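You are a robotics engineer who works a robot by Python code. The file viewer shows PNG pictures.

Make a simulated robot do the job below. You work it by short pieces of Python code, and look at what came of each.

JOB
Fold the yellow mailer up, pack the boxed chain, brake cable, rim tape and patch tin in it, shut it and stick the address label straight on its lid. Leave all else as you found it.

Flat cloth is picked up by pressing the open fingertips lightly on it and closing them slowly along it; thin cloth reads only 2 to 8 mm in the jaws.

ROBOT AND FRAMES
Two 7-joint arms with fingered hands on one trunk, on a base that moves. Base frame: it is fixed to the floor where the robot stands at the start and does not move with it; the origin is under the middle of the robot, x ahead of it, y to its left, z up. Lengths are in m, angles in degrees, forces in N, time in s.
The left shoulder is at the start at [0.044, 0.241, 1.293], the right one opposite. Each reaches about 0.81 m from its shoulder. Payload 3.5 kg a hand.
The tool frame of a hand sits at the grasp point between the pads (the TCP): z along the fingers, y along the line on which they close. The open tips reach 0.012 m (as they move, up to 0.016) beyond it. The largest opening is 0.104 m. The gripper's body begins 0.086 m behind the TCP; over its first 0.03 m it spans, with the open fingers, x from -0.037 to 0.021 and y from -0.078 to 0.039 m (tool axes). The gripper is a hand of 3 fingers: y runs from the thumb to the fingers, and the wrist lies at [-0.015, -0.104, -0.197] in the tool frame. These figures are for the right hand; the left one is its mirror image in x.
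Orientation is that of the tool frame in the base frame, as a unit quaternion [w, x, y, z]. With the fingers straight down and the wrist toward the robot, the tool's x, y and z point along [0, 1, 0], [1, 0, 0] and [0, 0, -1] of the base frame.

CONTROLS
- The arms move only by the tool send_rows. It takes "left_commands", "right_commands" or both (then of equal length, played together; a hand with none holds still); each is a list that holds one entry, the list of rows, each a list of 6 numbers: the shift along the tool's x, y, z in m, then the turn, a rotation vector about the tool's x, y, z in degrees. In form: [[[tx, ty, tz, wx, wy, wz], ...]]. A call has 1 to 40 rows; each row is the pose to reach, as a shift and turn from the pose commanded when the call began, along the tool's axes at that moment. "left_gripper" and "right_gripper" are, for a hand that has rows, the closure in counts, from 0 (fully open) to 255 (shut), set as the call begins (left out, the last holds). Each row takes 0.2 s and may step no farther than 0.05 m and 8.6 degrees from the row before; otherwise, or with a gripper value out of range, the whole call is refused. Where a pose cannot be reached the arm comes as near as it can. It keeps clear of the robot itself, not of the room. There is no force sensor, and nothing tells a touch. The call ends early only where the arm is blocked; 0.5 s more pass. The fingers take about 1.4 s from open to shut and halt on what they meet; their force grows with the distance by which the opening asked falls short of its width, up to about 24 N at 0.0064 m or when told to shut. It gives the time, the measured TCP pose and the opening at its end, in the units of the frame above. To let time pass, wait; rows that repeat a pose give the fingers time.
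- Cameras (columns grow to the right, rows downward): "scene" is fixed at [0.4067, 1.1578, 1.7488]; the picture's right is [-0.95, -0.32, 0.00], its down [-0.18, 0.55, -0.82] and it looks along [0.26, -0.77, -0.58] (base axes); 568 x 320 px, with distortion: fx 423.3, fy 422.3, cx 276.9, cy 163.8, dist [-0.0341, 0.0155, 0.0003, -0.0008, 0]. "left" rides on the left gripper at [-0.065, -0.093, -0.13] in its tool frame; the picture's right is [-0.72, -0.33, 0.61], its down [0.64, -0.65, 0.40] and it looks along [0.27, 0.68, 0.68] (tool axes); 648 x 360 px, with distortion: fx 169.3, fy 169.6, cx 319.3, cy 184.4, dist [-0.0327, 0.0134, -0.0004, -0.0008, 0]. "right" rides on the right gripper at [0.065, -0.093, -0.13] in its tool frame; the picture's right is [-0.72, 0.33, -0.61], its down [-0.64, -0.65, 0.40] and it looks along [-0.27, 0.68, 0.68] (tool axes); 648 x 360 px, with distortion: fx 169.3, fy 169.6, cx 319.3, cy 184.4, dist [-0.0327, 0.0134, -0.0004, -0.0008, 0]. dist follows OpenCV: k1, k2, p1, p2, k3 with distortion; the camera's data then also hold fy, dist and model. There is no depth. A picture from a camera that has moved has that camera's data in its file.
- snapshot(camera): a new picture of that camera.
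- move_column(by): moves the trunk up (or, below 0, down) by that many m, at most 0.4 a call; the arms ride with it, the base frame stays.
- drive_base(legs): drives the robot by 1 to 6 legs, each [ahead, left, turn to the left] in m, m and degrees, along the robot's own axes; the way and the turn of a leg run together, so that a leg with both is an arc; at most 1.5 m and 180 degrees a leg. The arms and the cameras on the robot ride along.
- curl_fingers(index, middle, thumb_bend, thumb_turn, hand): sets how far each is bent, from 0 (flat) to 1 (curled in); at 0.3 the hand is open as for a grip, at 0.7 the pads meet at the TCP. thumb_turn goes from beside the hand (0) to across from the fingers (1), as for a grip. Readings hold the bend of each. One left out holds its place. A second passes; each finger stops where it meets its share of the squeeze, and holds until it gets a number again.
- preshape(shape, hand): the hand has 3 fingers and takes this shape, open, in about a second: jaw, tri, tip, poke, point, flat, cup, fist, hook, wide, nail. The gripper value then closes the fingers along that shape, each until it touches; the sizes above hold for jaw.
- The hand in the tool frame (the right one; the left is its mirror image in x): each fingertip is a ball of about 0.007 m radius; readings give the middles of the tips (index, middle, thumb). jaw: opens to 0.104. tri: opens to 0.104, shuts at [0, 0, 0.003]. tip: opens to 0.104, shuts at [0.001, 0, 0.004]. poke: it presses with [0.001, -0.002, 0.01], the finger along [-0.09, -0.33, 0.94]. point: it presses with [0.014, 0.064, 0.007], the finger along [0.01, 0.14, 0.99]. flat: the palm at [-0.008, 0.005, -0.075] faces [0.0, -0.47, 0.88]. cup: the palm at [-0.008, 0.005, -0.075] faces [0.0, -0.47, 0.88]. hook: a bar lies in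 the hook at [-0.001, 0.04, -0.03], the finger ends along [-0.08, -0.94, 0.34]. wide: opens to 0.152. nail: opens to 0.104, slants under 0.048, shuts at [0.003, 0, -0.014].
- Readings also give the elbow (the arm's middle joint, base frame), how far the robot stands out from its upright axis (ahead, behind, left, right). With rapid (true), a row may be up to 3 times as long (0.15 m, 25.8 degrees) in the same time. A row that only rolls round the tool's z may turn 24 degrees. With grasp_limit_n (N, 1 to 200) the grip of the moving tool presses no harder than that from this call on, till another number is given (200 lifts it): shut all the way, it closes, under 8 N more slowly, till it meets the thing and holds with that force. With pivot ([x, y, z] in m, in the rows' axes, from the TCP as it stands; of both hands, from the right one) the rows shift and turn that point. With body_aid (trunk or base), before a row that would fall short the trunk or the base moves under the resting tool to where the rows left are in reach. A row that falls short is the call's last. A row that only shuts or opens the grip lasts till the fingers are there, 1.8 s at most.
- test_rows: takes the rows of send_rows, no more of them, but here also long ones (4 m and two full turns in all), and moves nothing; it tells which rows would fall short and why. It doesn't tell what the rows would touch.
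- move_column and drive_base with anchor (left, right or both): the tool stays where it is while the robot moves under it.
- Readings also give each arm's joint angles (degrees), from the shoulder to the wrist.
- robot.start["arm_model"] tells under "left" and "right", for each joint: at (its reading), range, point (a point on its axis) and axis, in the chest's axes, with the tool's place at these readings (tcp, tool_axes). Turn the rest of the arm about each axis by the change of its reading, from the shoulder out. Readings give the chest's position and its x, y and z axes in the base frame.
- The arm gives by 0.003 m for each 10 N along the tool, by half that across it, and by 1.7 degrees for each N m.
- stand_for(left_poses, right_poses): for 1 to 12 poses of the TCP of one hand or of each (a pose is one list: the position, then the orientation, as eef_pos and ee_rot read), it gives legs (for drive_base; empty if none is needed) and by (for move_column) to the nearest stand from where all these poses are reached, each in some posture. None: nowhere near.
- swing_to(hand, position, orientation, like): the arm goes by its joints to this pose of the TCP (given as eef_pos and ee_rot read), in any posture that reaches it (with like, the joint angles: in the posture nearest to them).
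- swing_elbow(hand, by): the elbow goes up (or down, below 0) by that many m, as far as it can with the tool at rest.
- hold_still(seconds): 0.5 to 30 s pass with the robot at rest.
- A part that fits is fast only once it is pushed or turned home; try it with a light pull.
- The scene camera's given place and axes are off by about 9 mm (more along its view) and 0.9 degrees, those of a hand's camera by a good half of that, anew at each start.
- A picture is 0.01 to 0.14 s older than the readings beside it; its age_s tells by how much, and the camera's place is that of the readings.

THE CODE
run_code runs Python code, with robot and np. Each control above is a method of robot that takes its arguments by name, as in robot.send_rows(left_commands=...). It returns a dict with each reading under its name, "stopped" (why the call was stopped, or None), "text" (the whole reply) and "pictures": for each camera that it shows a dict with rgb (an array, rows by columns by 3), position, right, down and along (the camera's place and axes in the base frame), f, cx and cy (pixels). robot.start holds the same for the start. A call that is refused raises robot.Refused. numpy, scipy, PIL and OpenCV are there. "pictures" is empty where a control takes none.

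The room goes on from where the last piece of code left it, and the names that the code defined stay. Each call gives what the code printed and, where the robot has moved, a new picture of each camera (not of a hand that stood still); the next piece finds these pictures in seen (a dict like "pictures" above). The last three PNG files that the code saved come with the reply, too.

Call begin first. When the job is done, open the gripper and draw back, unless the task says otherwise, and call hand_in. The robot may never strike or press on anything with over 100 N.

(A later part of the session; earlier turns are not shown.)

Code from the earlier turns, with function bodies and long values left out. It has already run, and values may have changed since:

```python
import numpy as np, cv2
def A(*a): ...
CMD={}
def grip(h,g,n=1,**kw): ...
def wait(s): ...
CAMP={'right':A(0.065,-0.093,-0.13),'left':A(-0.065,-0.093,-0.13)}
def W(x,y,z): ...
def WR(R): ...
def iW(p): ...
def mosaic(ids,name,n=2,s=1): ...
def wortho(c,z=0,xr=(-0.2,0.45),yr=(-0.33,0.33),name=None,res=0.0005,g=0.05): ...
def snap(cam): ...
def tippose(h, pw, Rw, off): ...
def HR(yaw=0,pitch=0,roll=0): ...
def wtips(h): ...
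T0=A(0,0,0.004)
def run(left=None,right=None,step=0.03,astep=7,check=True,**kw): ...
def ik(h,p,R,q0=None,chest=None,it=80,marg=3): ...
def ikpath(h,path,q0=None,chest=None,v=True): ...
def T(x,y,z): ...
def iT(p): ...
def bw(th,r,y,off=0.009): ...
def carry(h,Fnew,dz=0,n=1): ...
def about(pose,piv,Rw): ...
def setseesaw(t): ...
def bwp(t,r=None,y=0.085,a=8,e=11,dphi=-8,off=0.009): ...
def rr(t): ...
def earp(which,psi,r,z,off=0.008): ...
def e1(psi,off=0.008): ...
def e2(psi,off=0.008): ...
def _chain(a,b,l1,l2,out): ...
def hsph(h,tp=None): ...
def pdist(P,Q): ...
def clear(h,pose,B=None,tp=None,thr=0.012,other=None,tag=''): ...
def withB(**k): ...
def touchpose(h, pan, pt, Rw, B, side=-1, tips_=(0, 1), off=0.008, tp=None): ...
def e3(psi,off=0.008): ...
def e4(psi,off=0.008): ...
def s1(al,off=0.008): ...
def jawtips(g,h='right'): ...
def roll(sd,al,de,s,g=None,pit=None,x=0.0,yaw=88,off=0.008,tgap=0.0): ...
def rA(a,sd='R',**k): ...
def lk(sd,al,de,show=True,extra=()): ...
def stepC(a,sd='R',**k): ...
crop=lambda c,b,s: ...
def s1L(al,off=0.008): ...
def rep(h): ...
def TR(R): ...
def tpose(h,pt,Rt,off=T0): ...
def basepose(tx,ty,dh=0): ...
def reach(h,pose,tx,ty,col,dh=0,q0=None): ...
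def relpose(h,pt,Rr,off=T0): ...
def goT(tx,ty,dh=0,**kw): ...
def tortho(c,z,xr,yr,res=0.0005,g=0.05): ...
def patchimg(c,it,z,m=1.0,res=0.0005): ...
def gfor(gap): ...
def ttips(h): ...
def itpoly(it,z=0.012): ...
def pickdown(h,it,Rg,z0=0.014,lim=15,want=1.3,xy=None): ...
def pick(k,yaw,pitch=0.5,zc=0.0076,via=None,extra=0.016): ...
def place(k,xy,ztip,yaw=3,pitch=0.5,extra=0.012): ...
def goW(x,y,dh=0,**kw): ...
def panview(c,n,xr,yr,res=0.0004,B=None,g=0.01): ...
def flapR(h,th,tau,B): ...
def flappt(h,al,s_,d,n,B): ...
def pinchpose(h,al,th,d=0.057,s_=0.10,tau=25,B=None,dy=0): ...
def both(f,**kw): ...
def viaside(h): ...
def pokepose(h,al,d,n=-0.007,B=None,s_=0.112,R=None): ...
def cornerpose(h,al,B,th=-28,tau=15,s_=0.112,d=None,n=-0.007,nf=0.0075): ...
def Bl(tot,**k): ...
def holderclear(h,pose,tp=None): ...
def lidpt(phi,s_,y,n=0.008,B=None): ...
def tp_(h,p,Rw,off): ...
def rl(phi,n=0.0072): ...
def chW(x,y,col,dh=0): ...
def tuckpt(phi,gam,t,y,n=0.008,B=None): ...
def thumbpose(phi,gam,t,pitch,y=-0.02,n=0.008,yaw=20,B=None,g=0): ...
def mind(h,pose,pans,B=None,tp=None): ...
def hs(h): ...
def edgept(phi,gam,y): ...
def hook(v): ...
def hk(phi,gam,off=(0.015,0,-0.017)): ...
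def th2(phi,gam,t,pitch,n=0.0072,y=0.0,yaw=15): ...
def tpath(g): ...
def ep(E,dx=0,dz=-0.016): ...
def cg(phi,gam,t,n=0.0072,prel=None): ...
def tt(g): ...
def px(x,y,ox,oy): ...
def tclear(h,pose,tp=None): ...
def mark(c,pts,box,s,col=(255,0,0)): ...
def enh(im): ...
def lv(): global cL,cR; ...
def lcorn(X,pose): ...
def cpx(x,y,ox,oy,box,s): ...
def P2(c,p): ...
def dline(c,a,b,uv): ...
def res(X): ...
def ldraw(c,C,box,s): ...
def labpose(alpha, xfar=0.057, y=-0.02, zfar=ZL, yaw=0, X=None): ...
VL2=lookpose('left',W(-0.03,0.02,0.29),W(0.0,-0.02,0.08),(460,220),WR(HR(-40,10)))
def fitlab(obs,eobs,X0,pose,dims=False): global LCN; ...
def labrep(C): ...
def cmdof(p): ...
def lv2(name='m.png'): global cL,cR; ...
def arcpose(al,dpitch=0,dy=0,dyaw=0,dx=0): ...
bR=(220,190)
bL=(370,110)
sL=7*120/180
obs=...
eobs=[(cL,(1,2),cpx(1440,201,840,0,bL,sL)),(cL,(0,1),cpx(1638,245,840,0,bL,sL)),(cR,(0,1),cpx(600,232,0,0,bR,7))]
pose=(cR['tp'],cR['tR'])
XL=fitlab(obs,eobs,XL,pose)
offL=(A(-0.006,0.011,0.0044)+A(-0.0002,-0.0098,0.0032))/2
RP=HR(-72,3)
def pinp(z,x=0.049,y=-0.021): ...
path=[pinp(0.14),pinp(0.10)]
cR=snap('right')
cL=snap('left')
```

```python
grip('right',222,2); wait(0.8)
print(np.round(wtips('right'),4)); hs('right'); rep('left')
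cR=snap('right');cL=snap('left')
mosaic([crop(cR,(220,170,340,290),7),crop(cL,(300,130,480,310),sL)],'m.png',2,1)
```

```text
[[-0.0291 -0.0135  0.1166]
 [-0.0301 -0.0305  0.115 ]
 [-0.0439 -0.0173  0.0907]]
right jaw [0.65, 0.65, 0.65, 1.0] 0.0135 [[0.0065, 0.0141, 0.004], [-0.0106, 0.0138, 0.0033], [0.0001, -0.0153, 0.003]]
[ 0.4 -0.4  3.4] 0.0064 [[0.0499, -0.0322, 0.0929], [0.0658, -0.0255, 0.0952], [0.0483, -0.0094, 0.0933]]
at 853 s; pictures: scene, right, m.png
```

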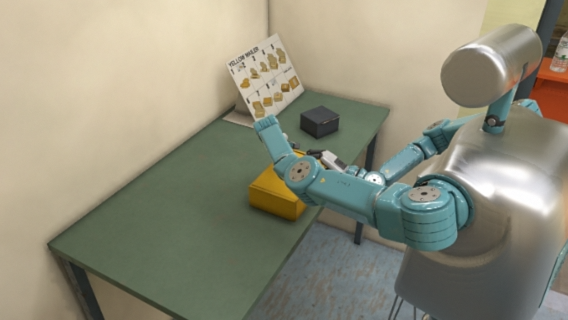

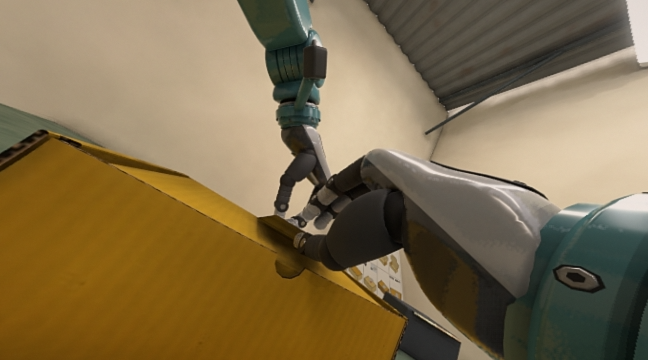

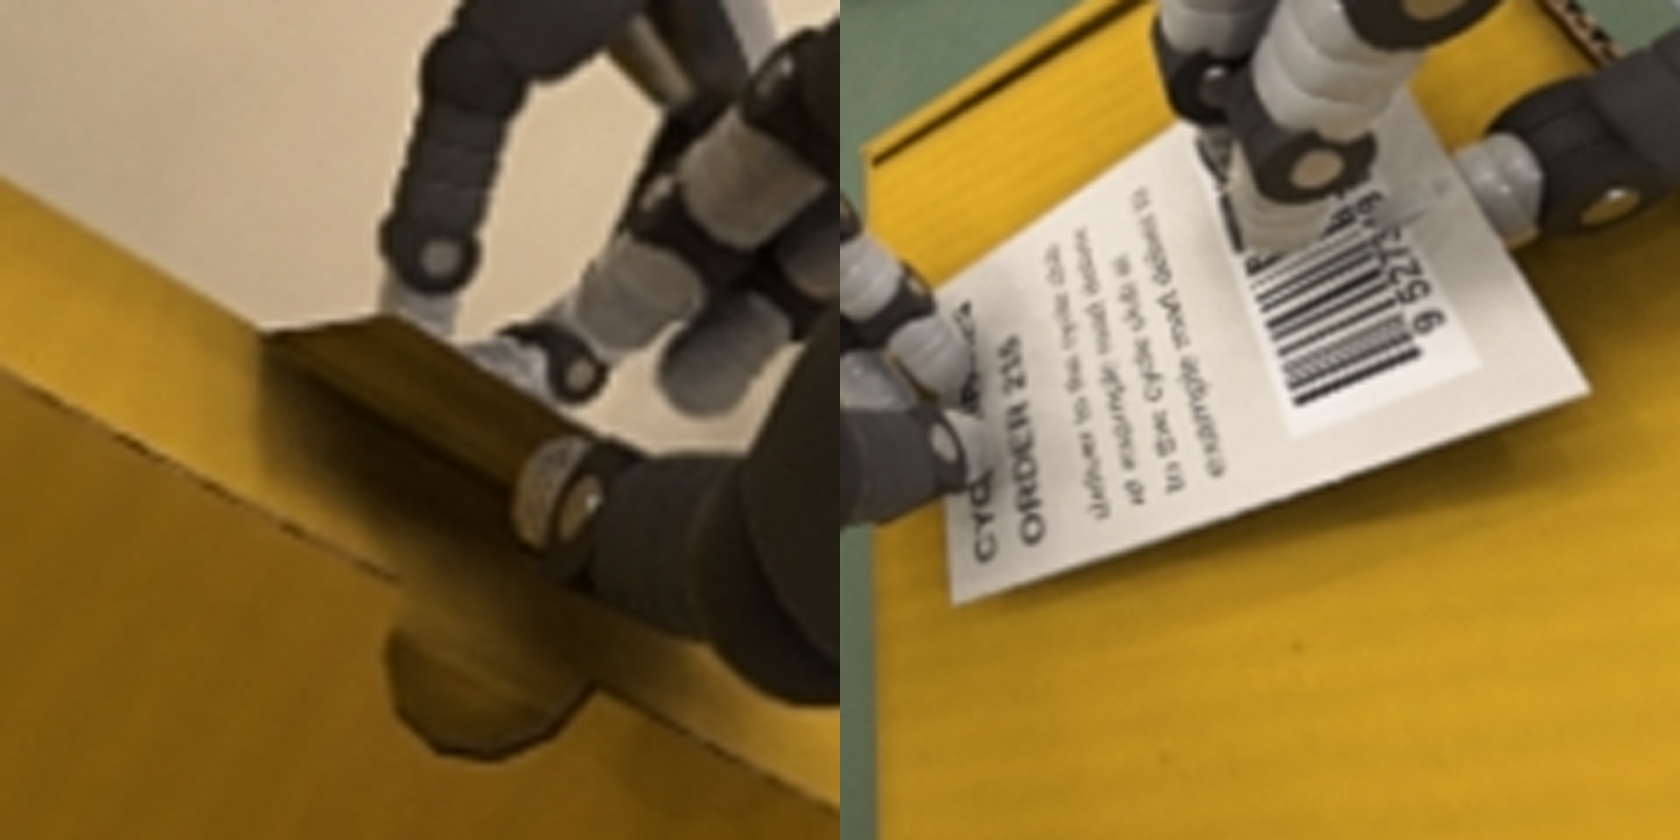

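```python
Wm=WR(np.eye(3))
p0,R0=CMD['right']
run(right=[(p0+Wm@A(-0.024,0,0.0005),R0)],step=0.003)
wait(0.5)
run(right=[(p0+Wm@A(-0.045,0,0.02),R0)],step=0.008)
wait(0.5)
rep('left')
cR=snap('right');cL=snap('left')
mosaic([crop(cR,(220,170,340,290),7),crop(cL,(300,130,480,310),sL),wortho(cL,0.0805,(-0.105,0.105),(-0.105,0.105),None,0.00025,0.02)],'m.png',2,1)
```

```text
[-0.2  1.3 -1.4] 0.0079 [[0.0493, -0.0305, 0.0881], [0.0652, -0.0238, 0.0904], [0.0488, -0.0076, 0.0878]]
at 858 s; pictures: scene, right, left, m.png
```

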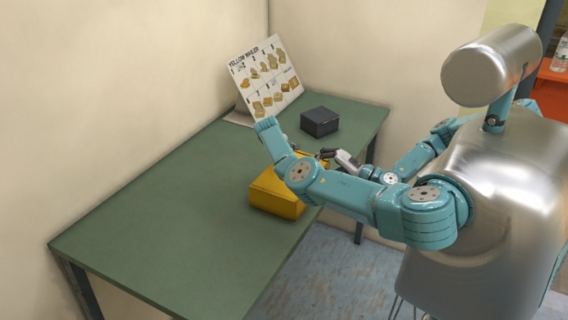

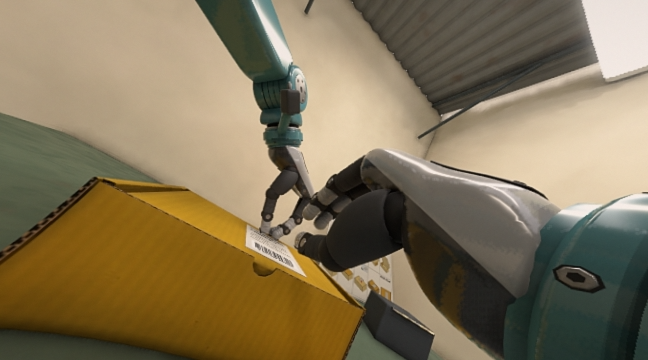

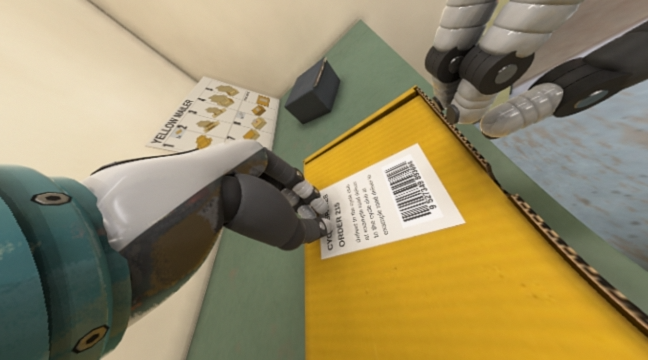

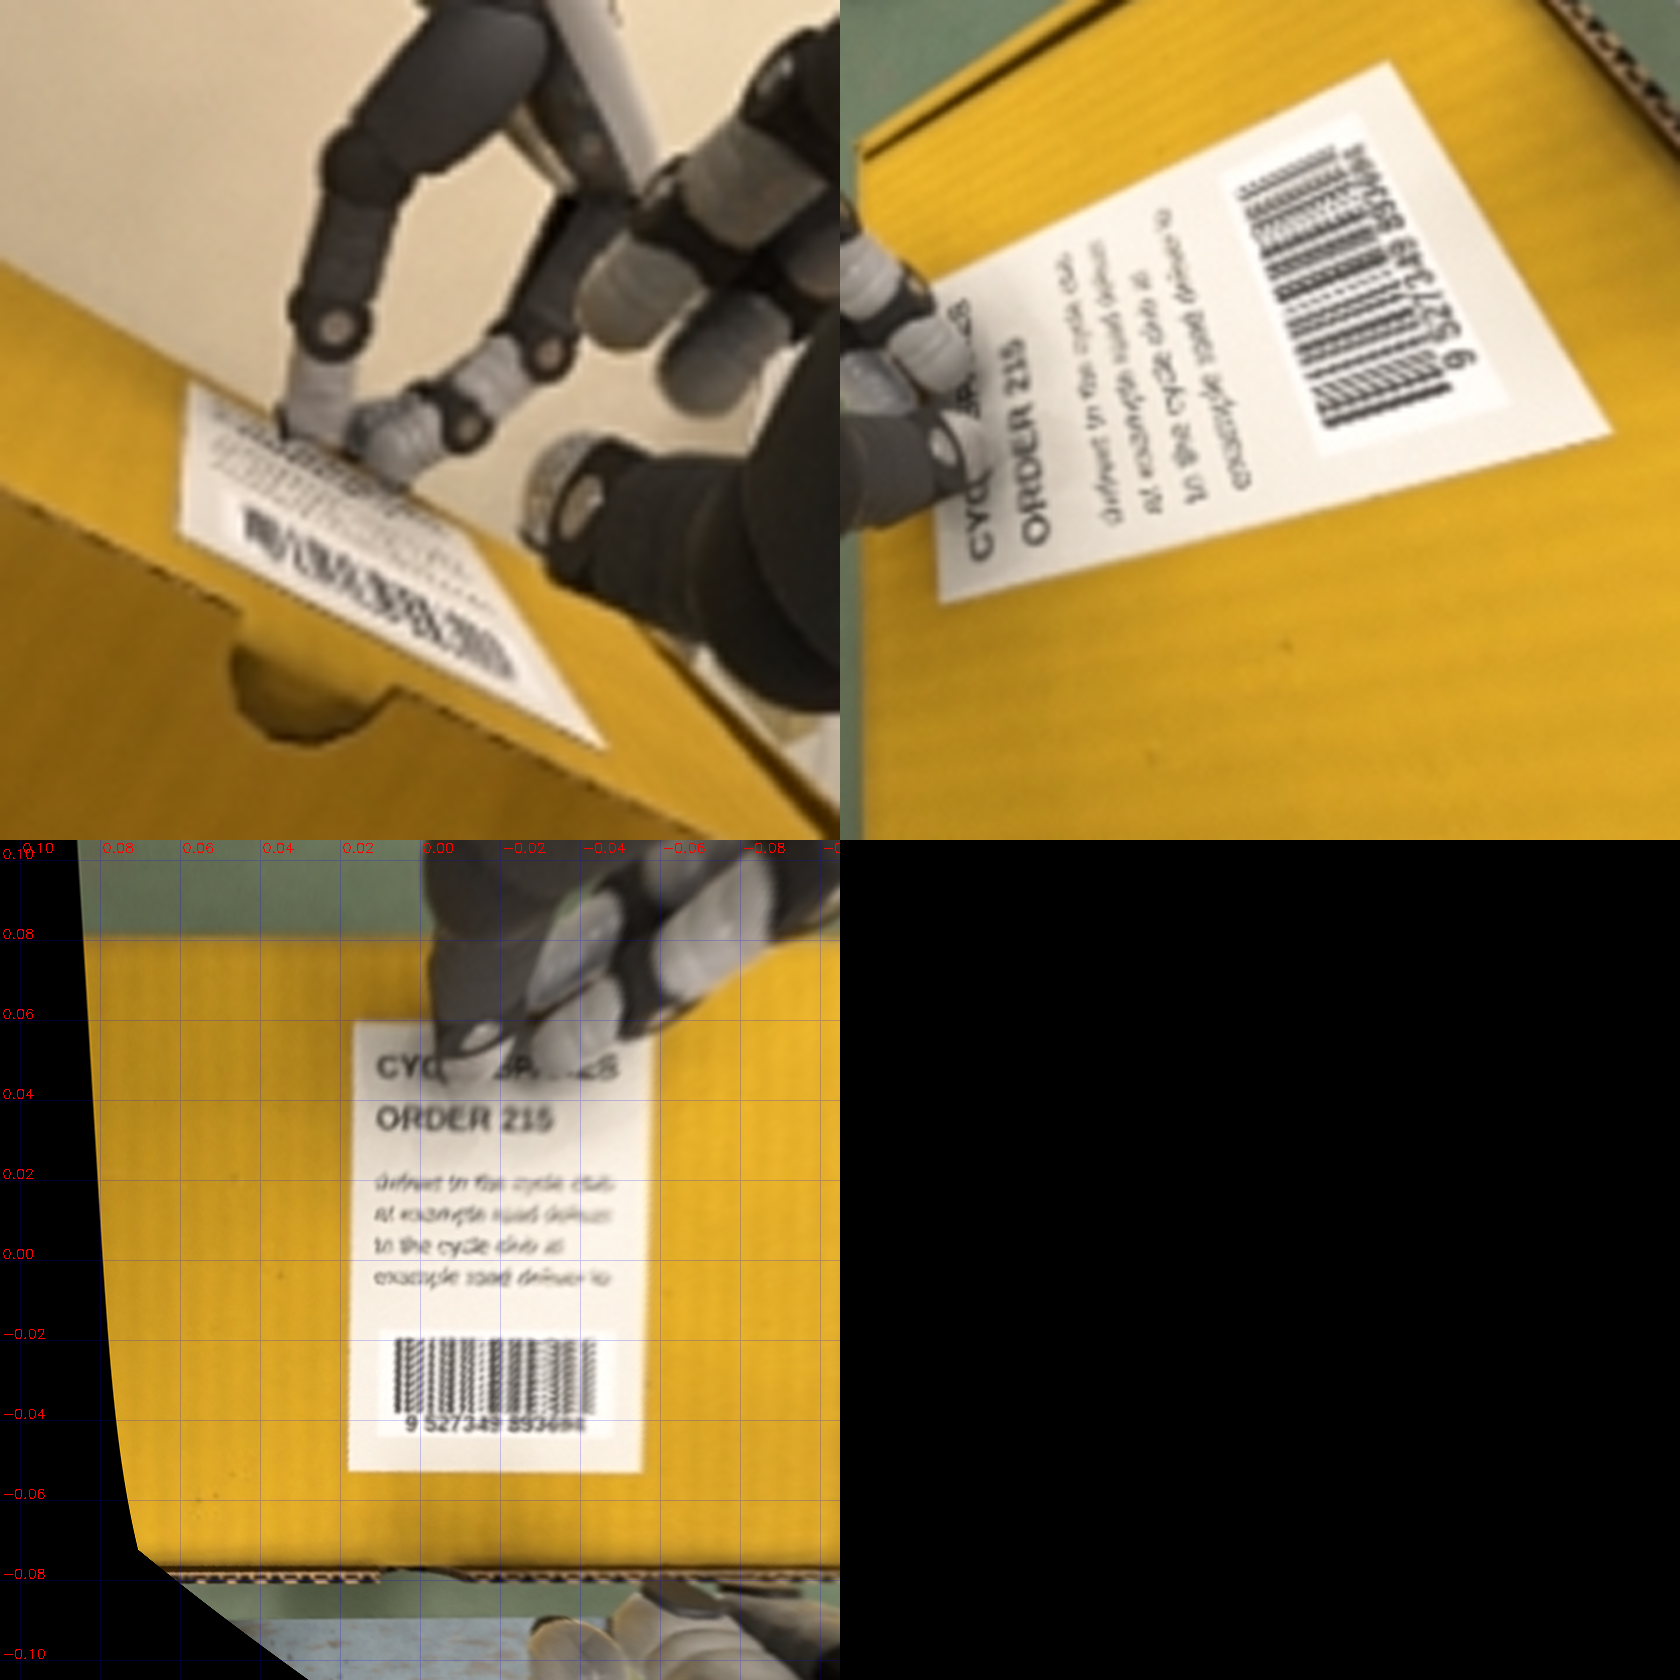

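```python
run(left=[pinp(0.0845)],step=0.002); wait(1.0); rep('left')
p0,R0=CMD['right']
run(right=[(p0+Wm@A(-0.05,-0.07,0.04),R0)],step=0.015)
def zl(x): return 0.0785+0.025*x+0.008
def press(x,y,depth=0.0045,hold=1.0):
    cur=iW(CMD['left'][0]+CMD['left'][1]@offL)
    run(left=[pinp(0.1,cur[0],cur[1]),pinp(0.1,x,y),pinp(zl(x)+0.002,x,y)],step=0.012)
    run(left=[pinp(zl(x)-depth,x,y)],step=0.002); wait(hold); rep('left')
press(0.002,-0.021)
cR=snap('right');cL=snap('left')
mosaic([crop(cR,(130,130,340,340),4),crop(cL,(260,130,470,340),4)],'m.png',2,1)
```

```text
[-0.2  1.6  3.6] 0.0065 [[0.0493, -0.0302, 0.0881], [0.0652, -0.0234, 0.0904], [0.0488, -0.0073, 0.0878]]
[-1.  -0.3  5.4] 0.0076 [[0.0015, -0.0321, 0.0874], [0.0174, -0.0253, 0.0897], [0.0006, -0.0086, 0.0876]]
at 866 s; pictures: scene, right, left, m.png
```

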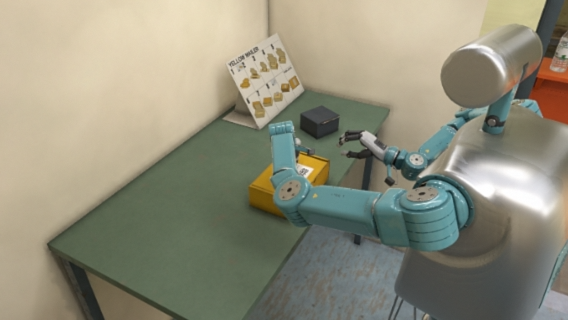

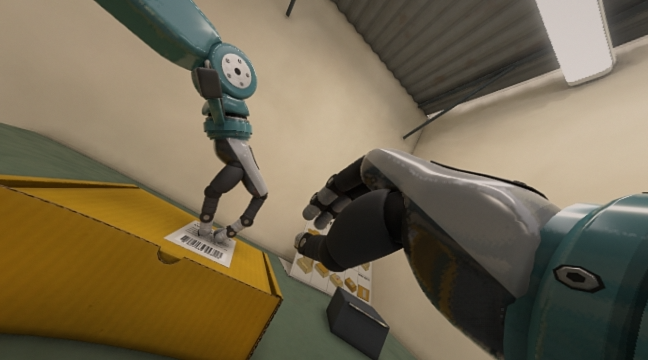

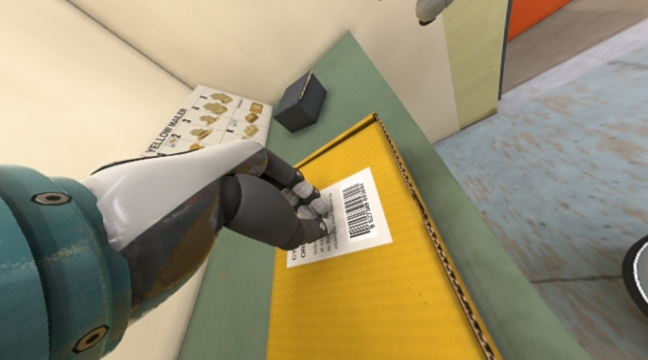

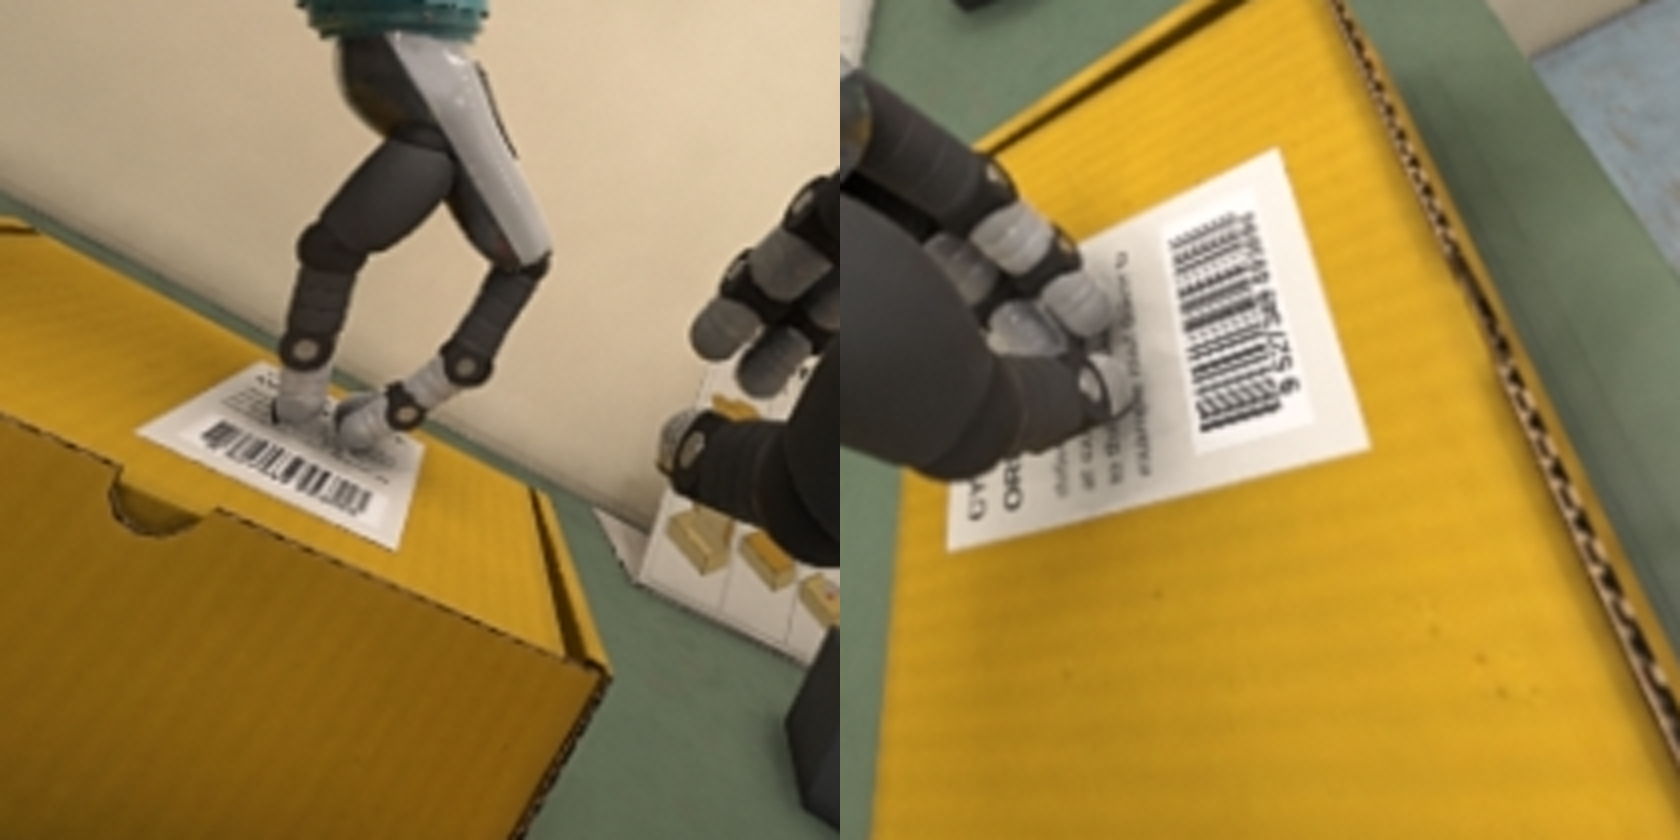

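```python
for x,y in [(-0.043,-0.021),(-0.044,-0.040),(-0.044,-0.001),(-0.02,-0.001),(-0.02,-0.04),(0.003,-0.04),(0.003,-0.001),(0.026,-0.001),(0.026,-0.04),(0.048,-0.039),(0.049,-0.001)]:
    press(x,y,0.003,0.6)
cur=iW(CMD['left'][0]+CMD['left'][1]@offL)
run(left=[pinp(0.11,cur[0],cur[1])],step=0.01)
run(left=[VL2],step=0.02); wait(0.6)
cL=snap('left');cR=snap('right')
mosaic([wortho(cL,0.079,(-0.105,0.105),(-0.14,0.14),None,0.00025,0.02)],'m.png',1,1)
```

```text
[-0.2 -0.6  3.2] 0.0071 [[-0.0427, -0.0324, 0.0856], [-0.0268, -0.0257, 0.0879], [-0.0431, -0.01, 0.0857]]
[ 0.3 -0.5  3.6] 0.0062 [[-0.0432, -0.0513, 0.086], [-0.0274, -0.0445, 0.0883], [-0.0436, -0.0288, 0.0861]]
[0.6 0.9 2.3] 0.0078 [[-0.0429, -0.0109, 0.0847], [-0.027, -0.0041, 0.087], [-0.0433, 0.0116, 0.0848]]
[0.5 0.3 4.5] 0.0068 [[-0.019, -0.0115, 0.0875], [-0.0032, -0.0047, 0.0898], [-0.0202, 0.0113, 0.0876]]
[ 0.2 -0.6  3.4] 0.0066 [[-0.0193, -0.0515, 0.0864], [-0.0034, -0.0447, 0.0887], [-0.0207, -0.0288, 0.0859]]
[0.1 0.8 4.2] 0.0057 [[0.0036, -0.05, 0.0877], [0.0194, -0.0432, 0.09], [0.0024, -0.0272, 0.088]]
[1.3 1.1 5. ] 0.0061 [[0.0048, -0.0107, 0.0885], [0.0206, -0.0039, 0.0908], [0.0036, 0.0121, 0.0888]]
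[-0.8  0.6  4.8] 0.0074 [[0.0258, -0.0112, 0.0889], [0.0416, -0.0044, 0.0912], [0.0246, 0.0116, 0.0892]]
[-1.   1.1  4.6] 0.008 [[0.0255, -0.0497, 0.0887], [0.0414, -0.0429, 0.0909], [0.0243, -0.0261, 0.0889]]
[-0.2  0.7  3.7] 0.0062 [[0.0483, -0.0492, 0.0884], [0.0642, -0.0424, 0.0906], [0.0464, -0.0266, 0.0892]]
[-0.   1.5  3.7] 0.0067 [[0.0495, -0.0103, 0.0884], [0.0654, -0.0035, 0.0906], [0.0476, 0.0123, 0.0892]]
at 905 s; pictures: scene, left, m.png
```

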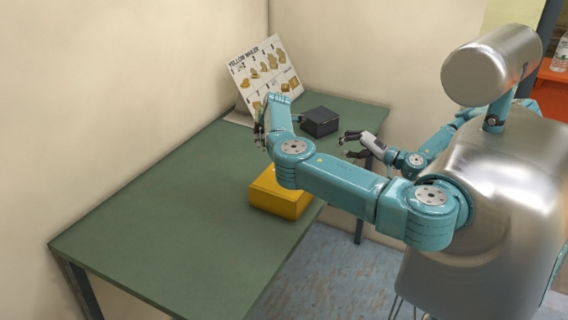

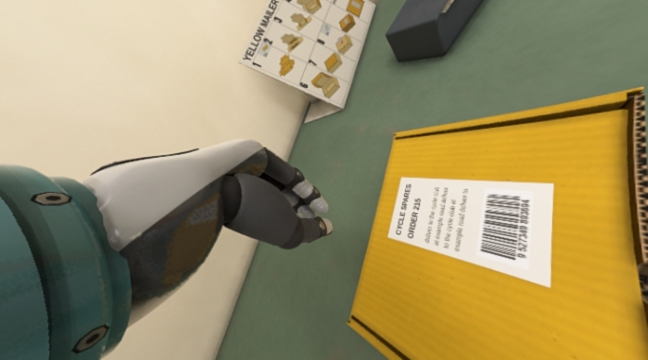

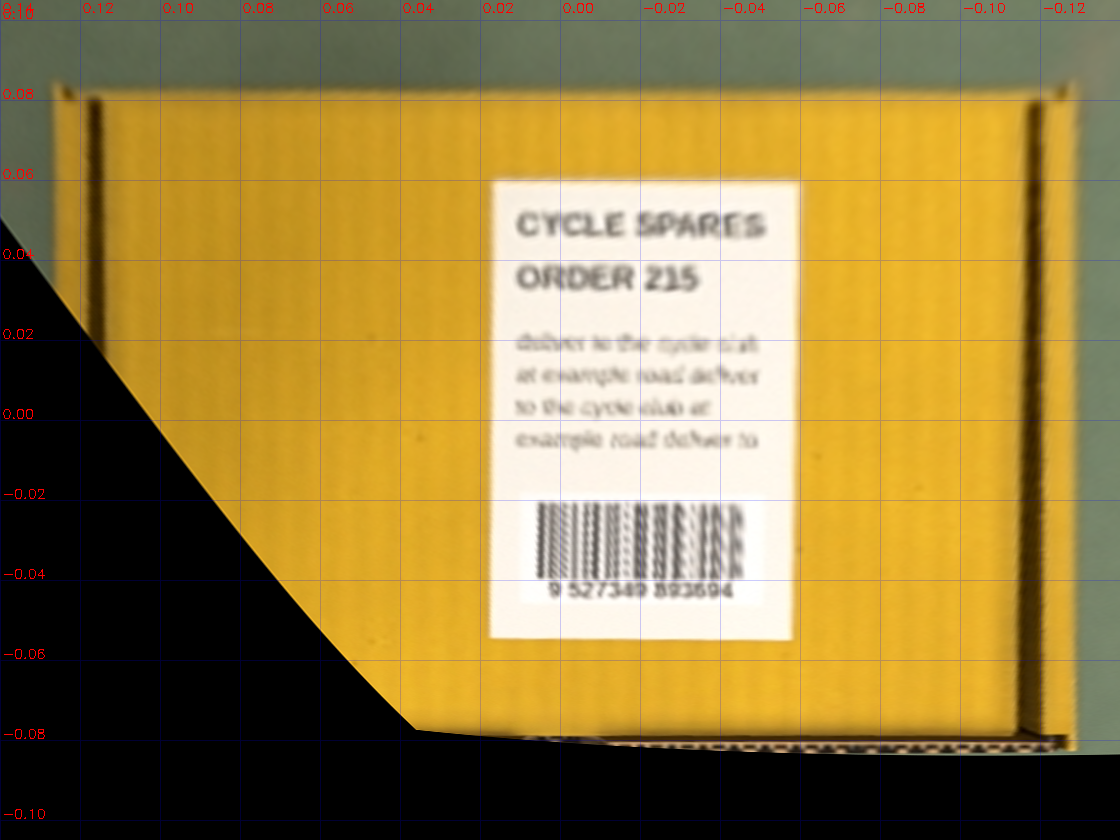

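```python
cB=cL
run(left=[pinp(0.12,0.012,-0.021),pinp(0.093,0.012,-0.021)],step=0.015); wait(0.5); rep('left')
run(left=[pinp(0.0865,0.012,-0.021)],step=0.002); wait(0.5); rep('left'); ca=snap('right')
run(left=[pinp(0.0863,0.002,-0.021)],step=0.002); wait(0.5); rep('left'); cb=snap('right')
run(left=[pinp(0.11,0.002,-0.021)],step=0.01)
run(left=[VL2],step=0.02); wait(0.6)
cL=snap('left')
mosaic([crop(ca,(150,190,300,310),6),crop(cb,(150,190,300,310),6),wortho(cB,0.079,(-0.09,0.09),(-0.14,0.085),None,0.00025,0.02),wortho(cL,0.079,(-0.09,0.09),(-0.14,0.085),None,0.00025,0.02)],'m.png',2,1)
```

```text
[-0.7  0.8 -1.9] 0.0068 [[0.0118, -0.031, 0.0911], [0.0277, -0.0242, 0.0933], [0.0099, -0.0084, 0.0919]]
[-0.1  0.4  2. ] 0.0069 [[0.0124, -0.0314, 0.0885], [0.0283, -0.0246, 0.0907], [0.0105, -0.0088, 0.0893]]
[ 0.3 -0.9  2.8] 0.0072 [[0.0028, -0.0328, 0.0892], [0.0187, -0.0259, 0.0913], [0.0015, -0.0111, 0.0896]]
at 915 s; pictures: scene, m.png
```

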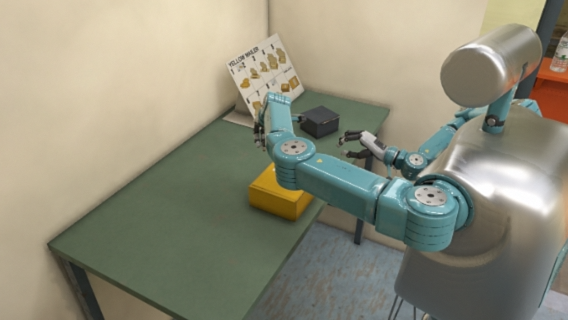

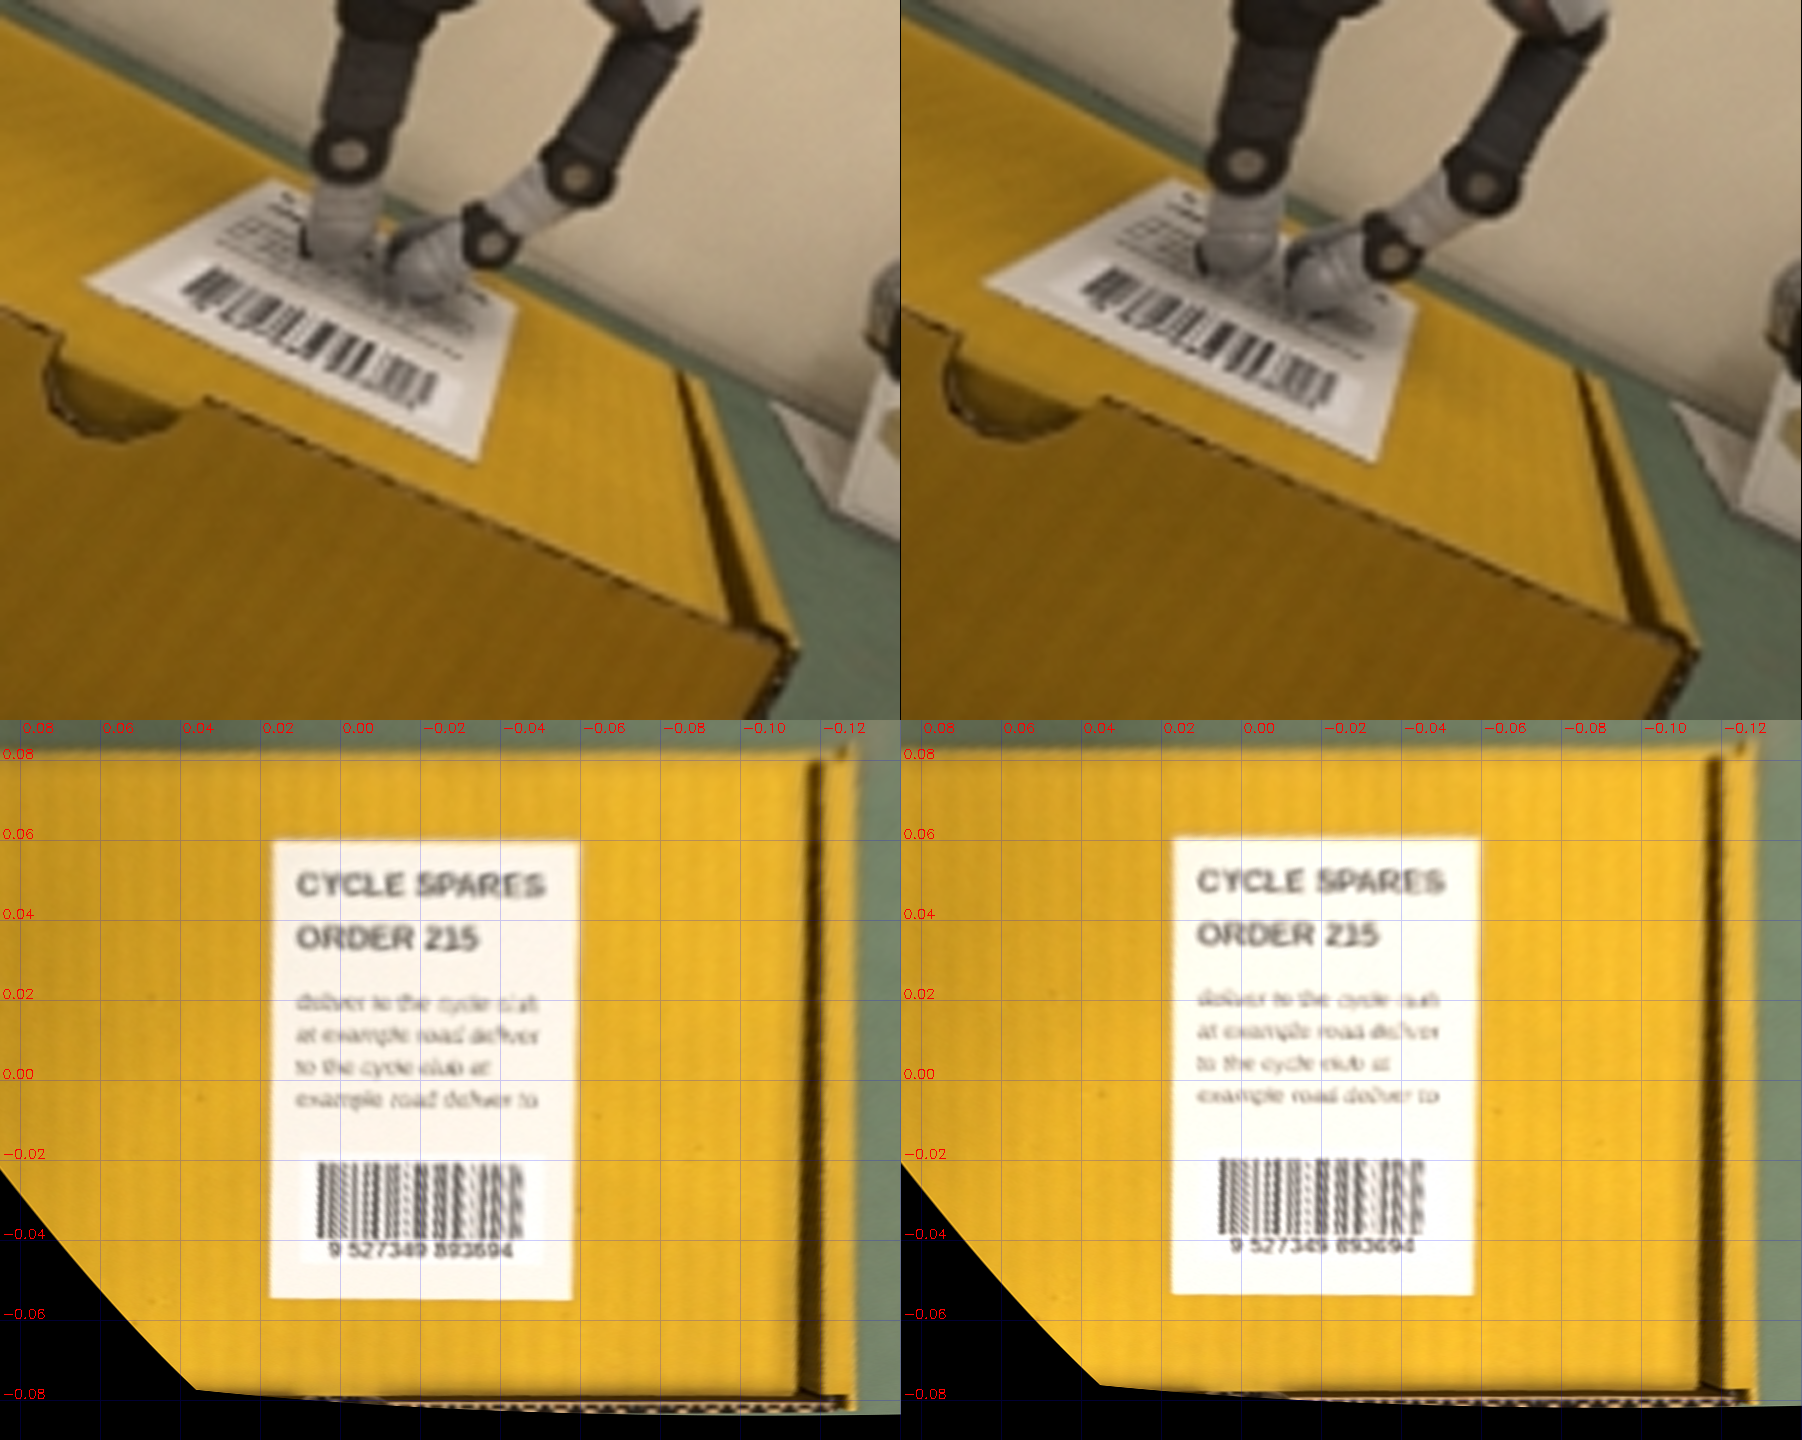

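```python
pl=tpose('left',(0.05,0.28,0.27),HR(-35,15)); pr_=tpose('right',(-0.03,-0.24,0.25),HR(-15,35))
print(ikpath('left',[pl]),ikpath('right',[pr_]))
run(left=[(CMD['left'][0]+A(0,0,0.06),CMD['left'][1])],right=[(CMD['right'][0]+A(0,0,0.06),CMD['right'][1])],step=0.02)
run(left=[pl],right=[pr_],step=0.025,lg=0,rg=0)
wait(5)
hs('left');hs('right')
cS=snap('scene');cR=snap('right');cL=snap('left')
s0=robot.start['pictures']['scene']['rgb']
mosaic([cv2.resize(s0,None,fx=1.6,fy=1.6,interpolation=cv2.INTER_CUBIC),cv2.resize(cS['rgb'],None,fx=1.6,fy=1.6,interpolation=cv2.INTER_CUBIC)],'m.png',2,1)
H=[T(0.1864,-0.3283,0.0694),T(0.1359,-0.4339,0.0734),T(0.2358,-0.4786,0.0714),T(0.1364,-0.437,0.0034)]
mosaic([mark(cR,H,(0,0,648,360),2.4)],'n.png',1,1)
```

```text
left [ 98.  78. -78. 135.  65. -59.  46.] err 0.000 elb [-0.3   0.62  0.39] wr [-0.19  0.37  0.44]
right [ 86.  76. -85. 138.  14. -63.  82.] err 0.000 elb [-0.56 -0.4   0.36] wr [-0.35 -0.22  0.35]
(array([ 97.808 ,  77.6763, -78.3556, 135.2632,  64.9126, -59.2274,  45.7494]), 8.931223999589908e-05) (array([ 85.887 ,  75.9503, -85.0325, 137.9873,  14.1629, -62.8531,  82.1835]), 2.533286953525866e-05)
left jaw [0.31, 0.3, 0.34, 0.97] 0.0963 [[-0.0053, 0.0579, 0.0021], [0.0114, 0.0594, 0.0033], [-0.0001, -0.0604, 0.0012]]
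right jaw [0.31, 0.3, 0.34, 0.97] 0.098 [[0.0054, 0.0574, 0.0027], [-0.0109, 0.0587, 0.0036], [0.0001, -0.0591, 0.0013]]
at 924 s; pictures: scene, right, left, m.png, n.png
```

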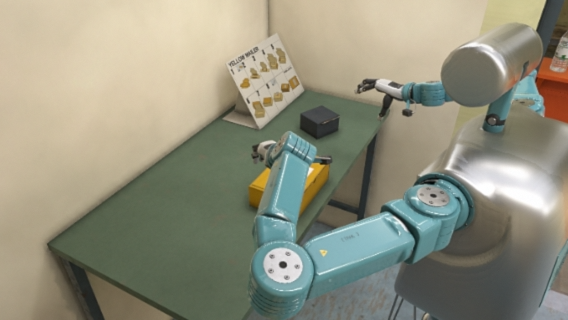

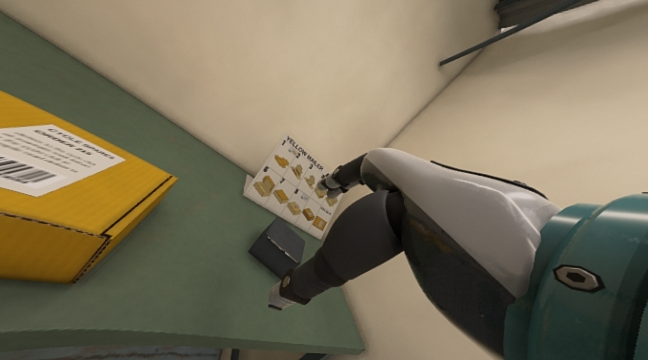

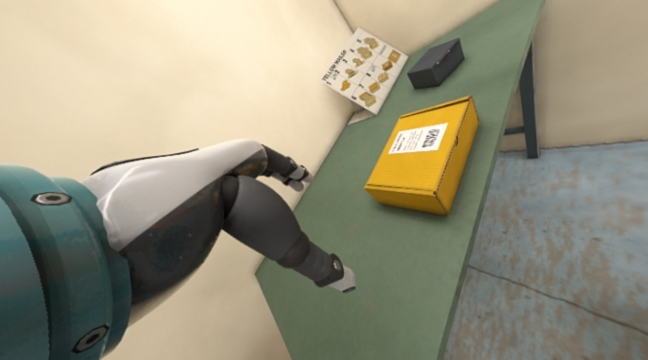

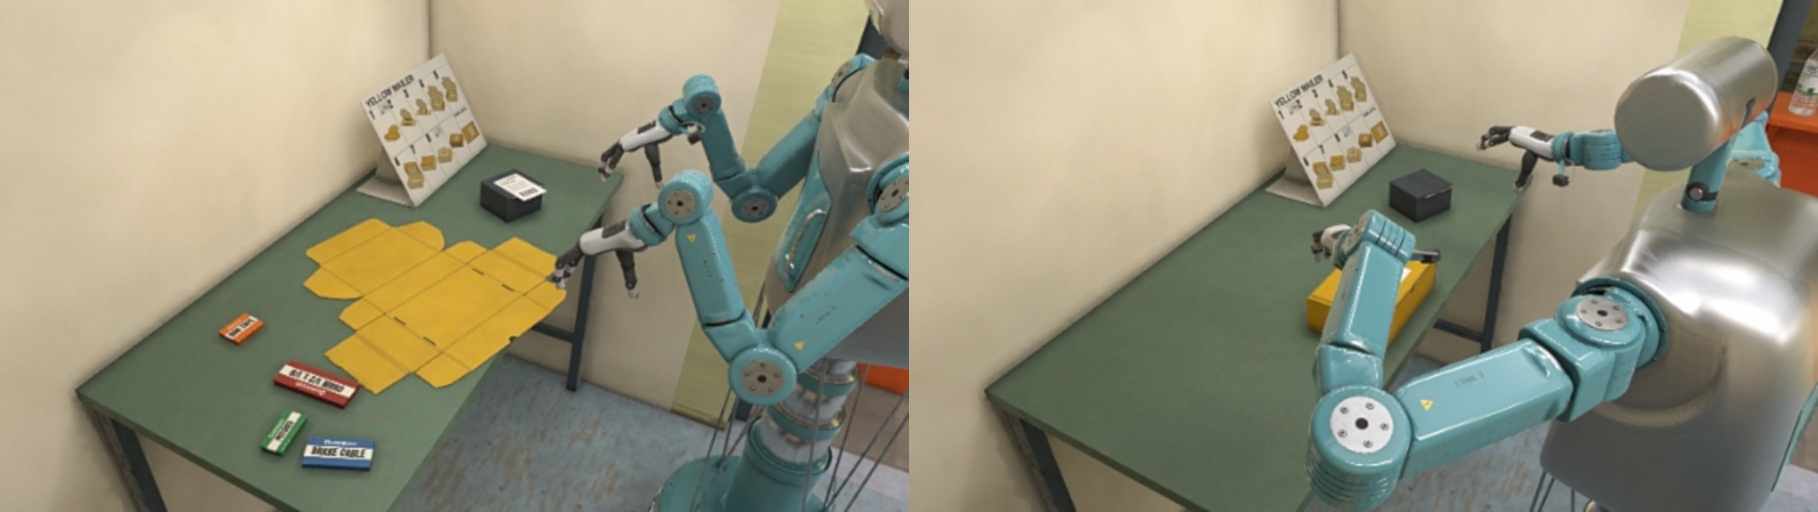

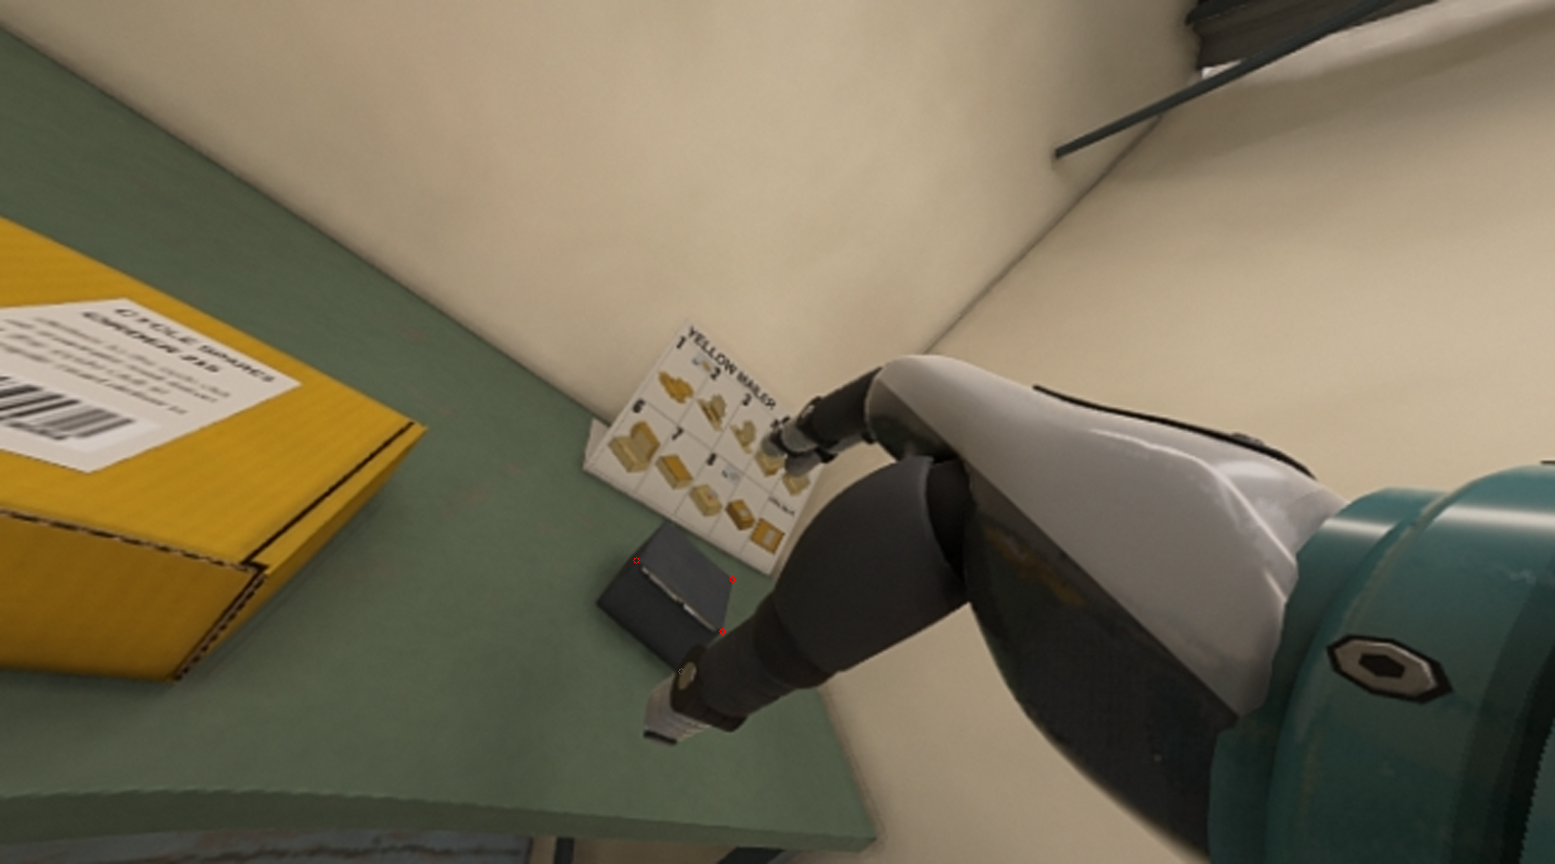

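Request:
hand_in()

```text
Handed in.
```

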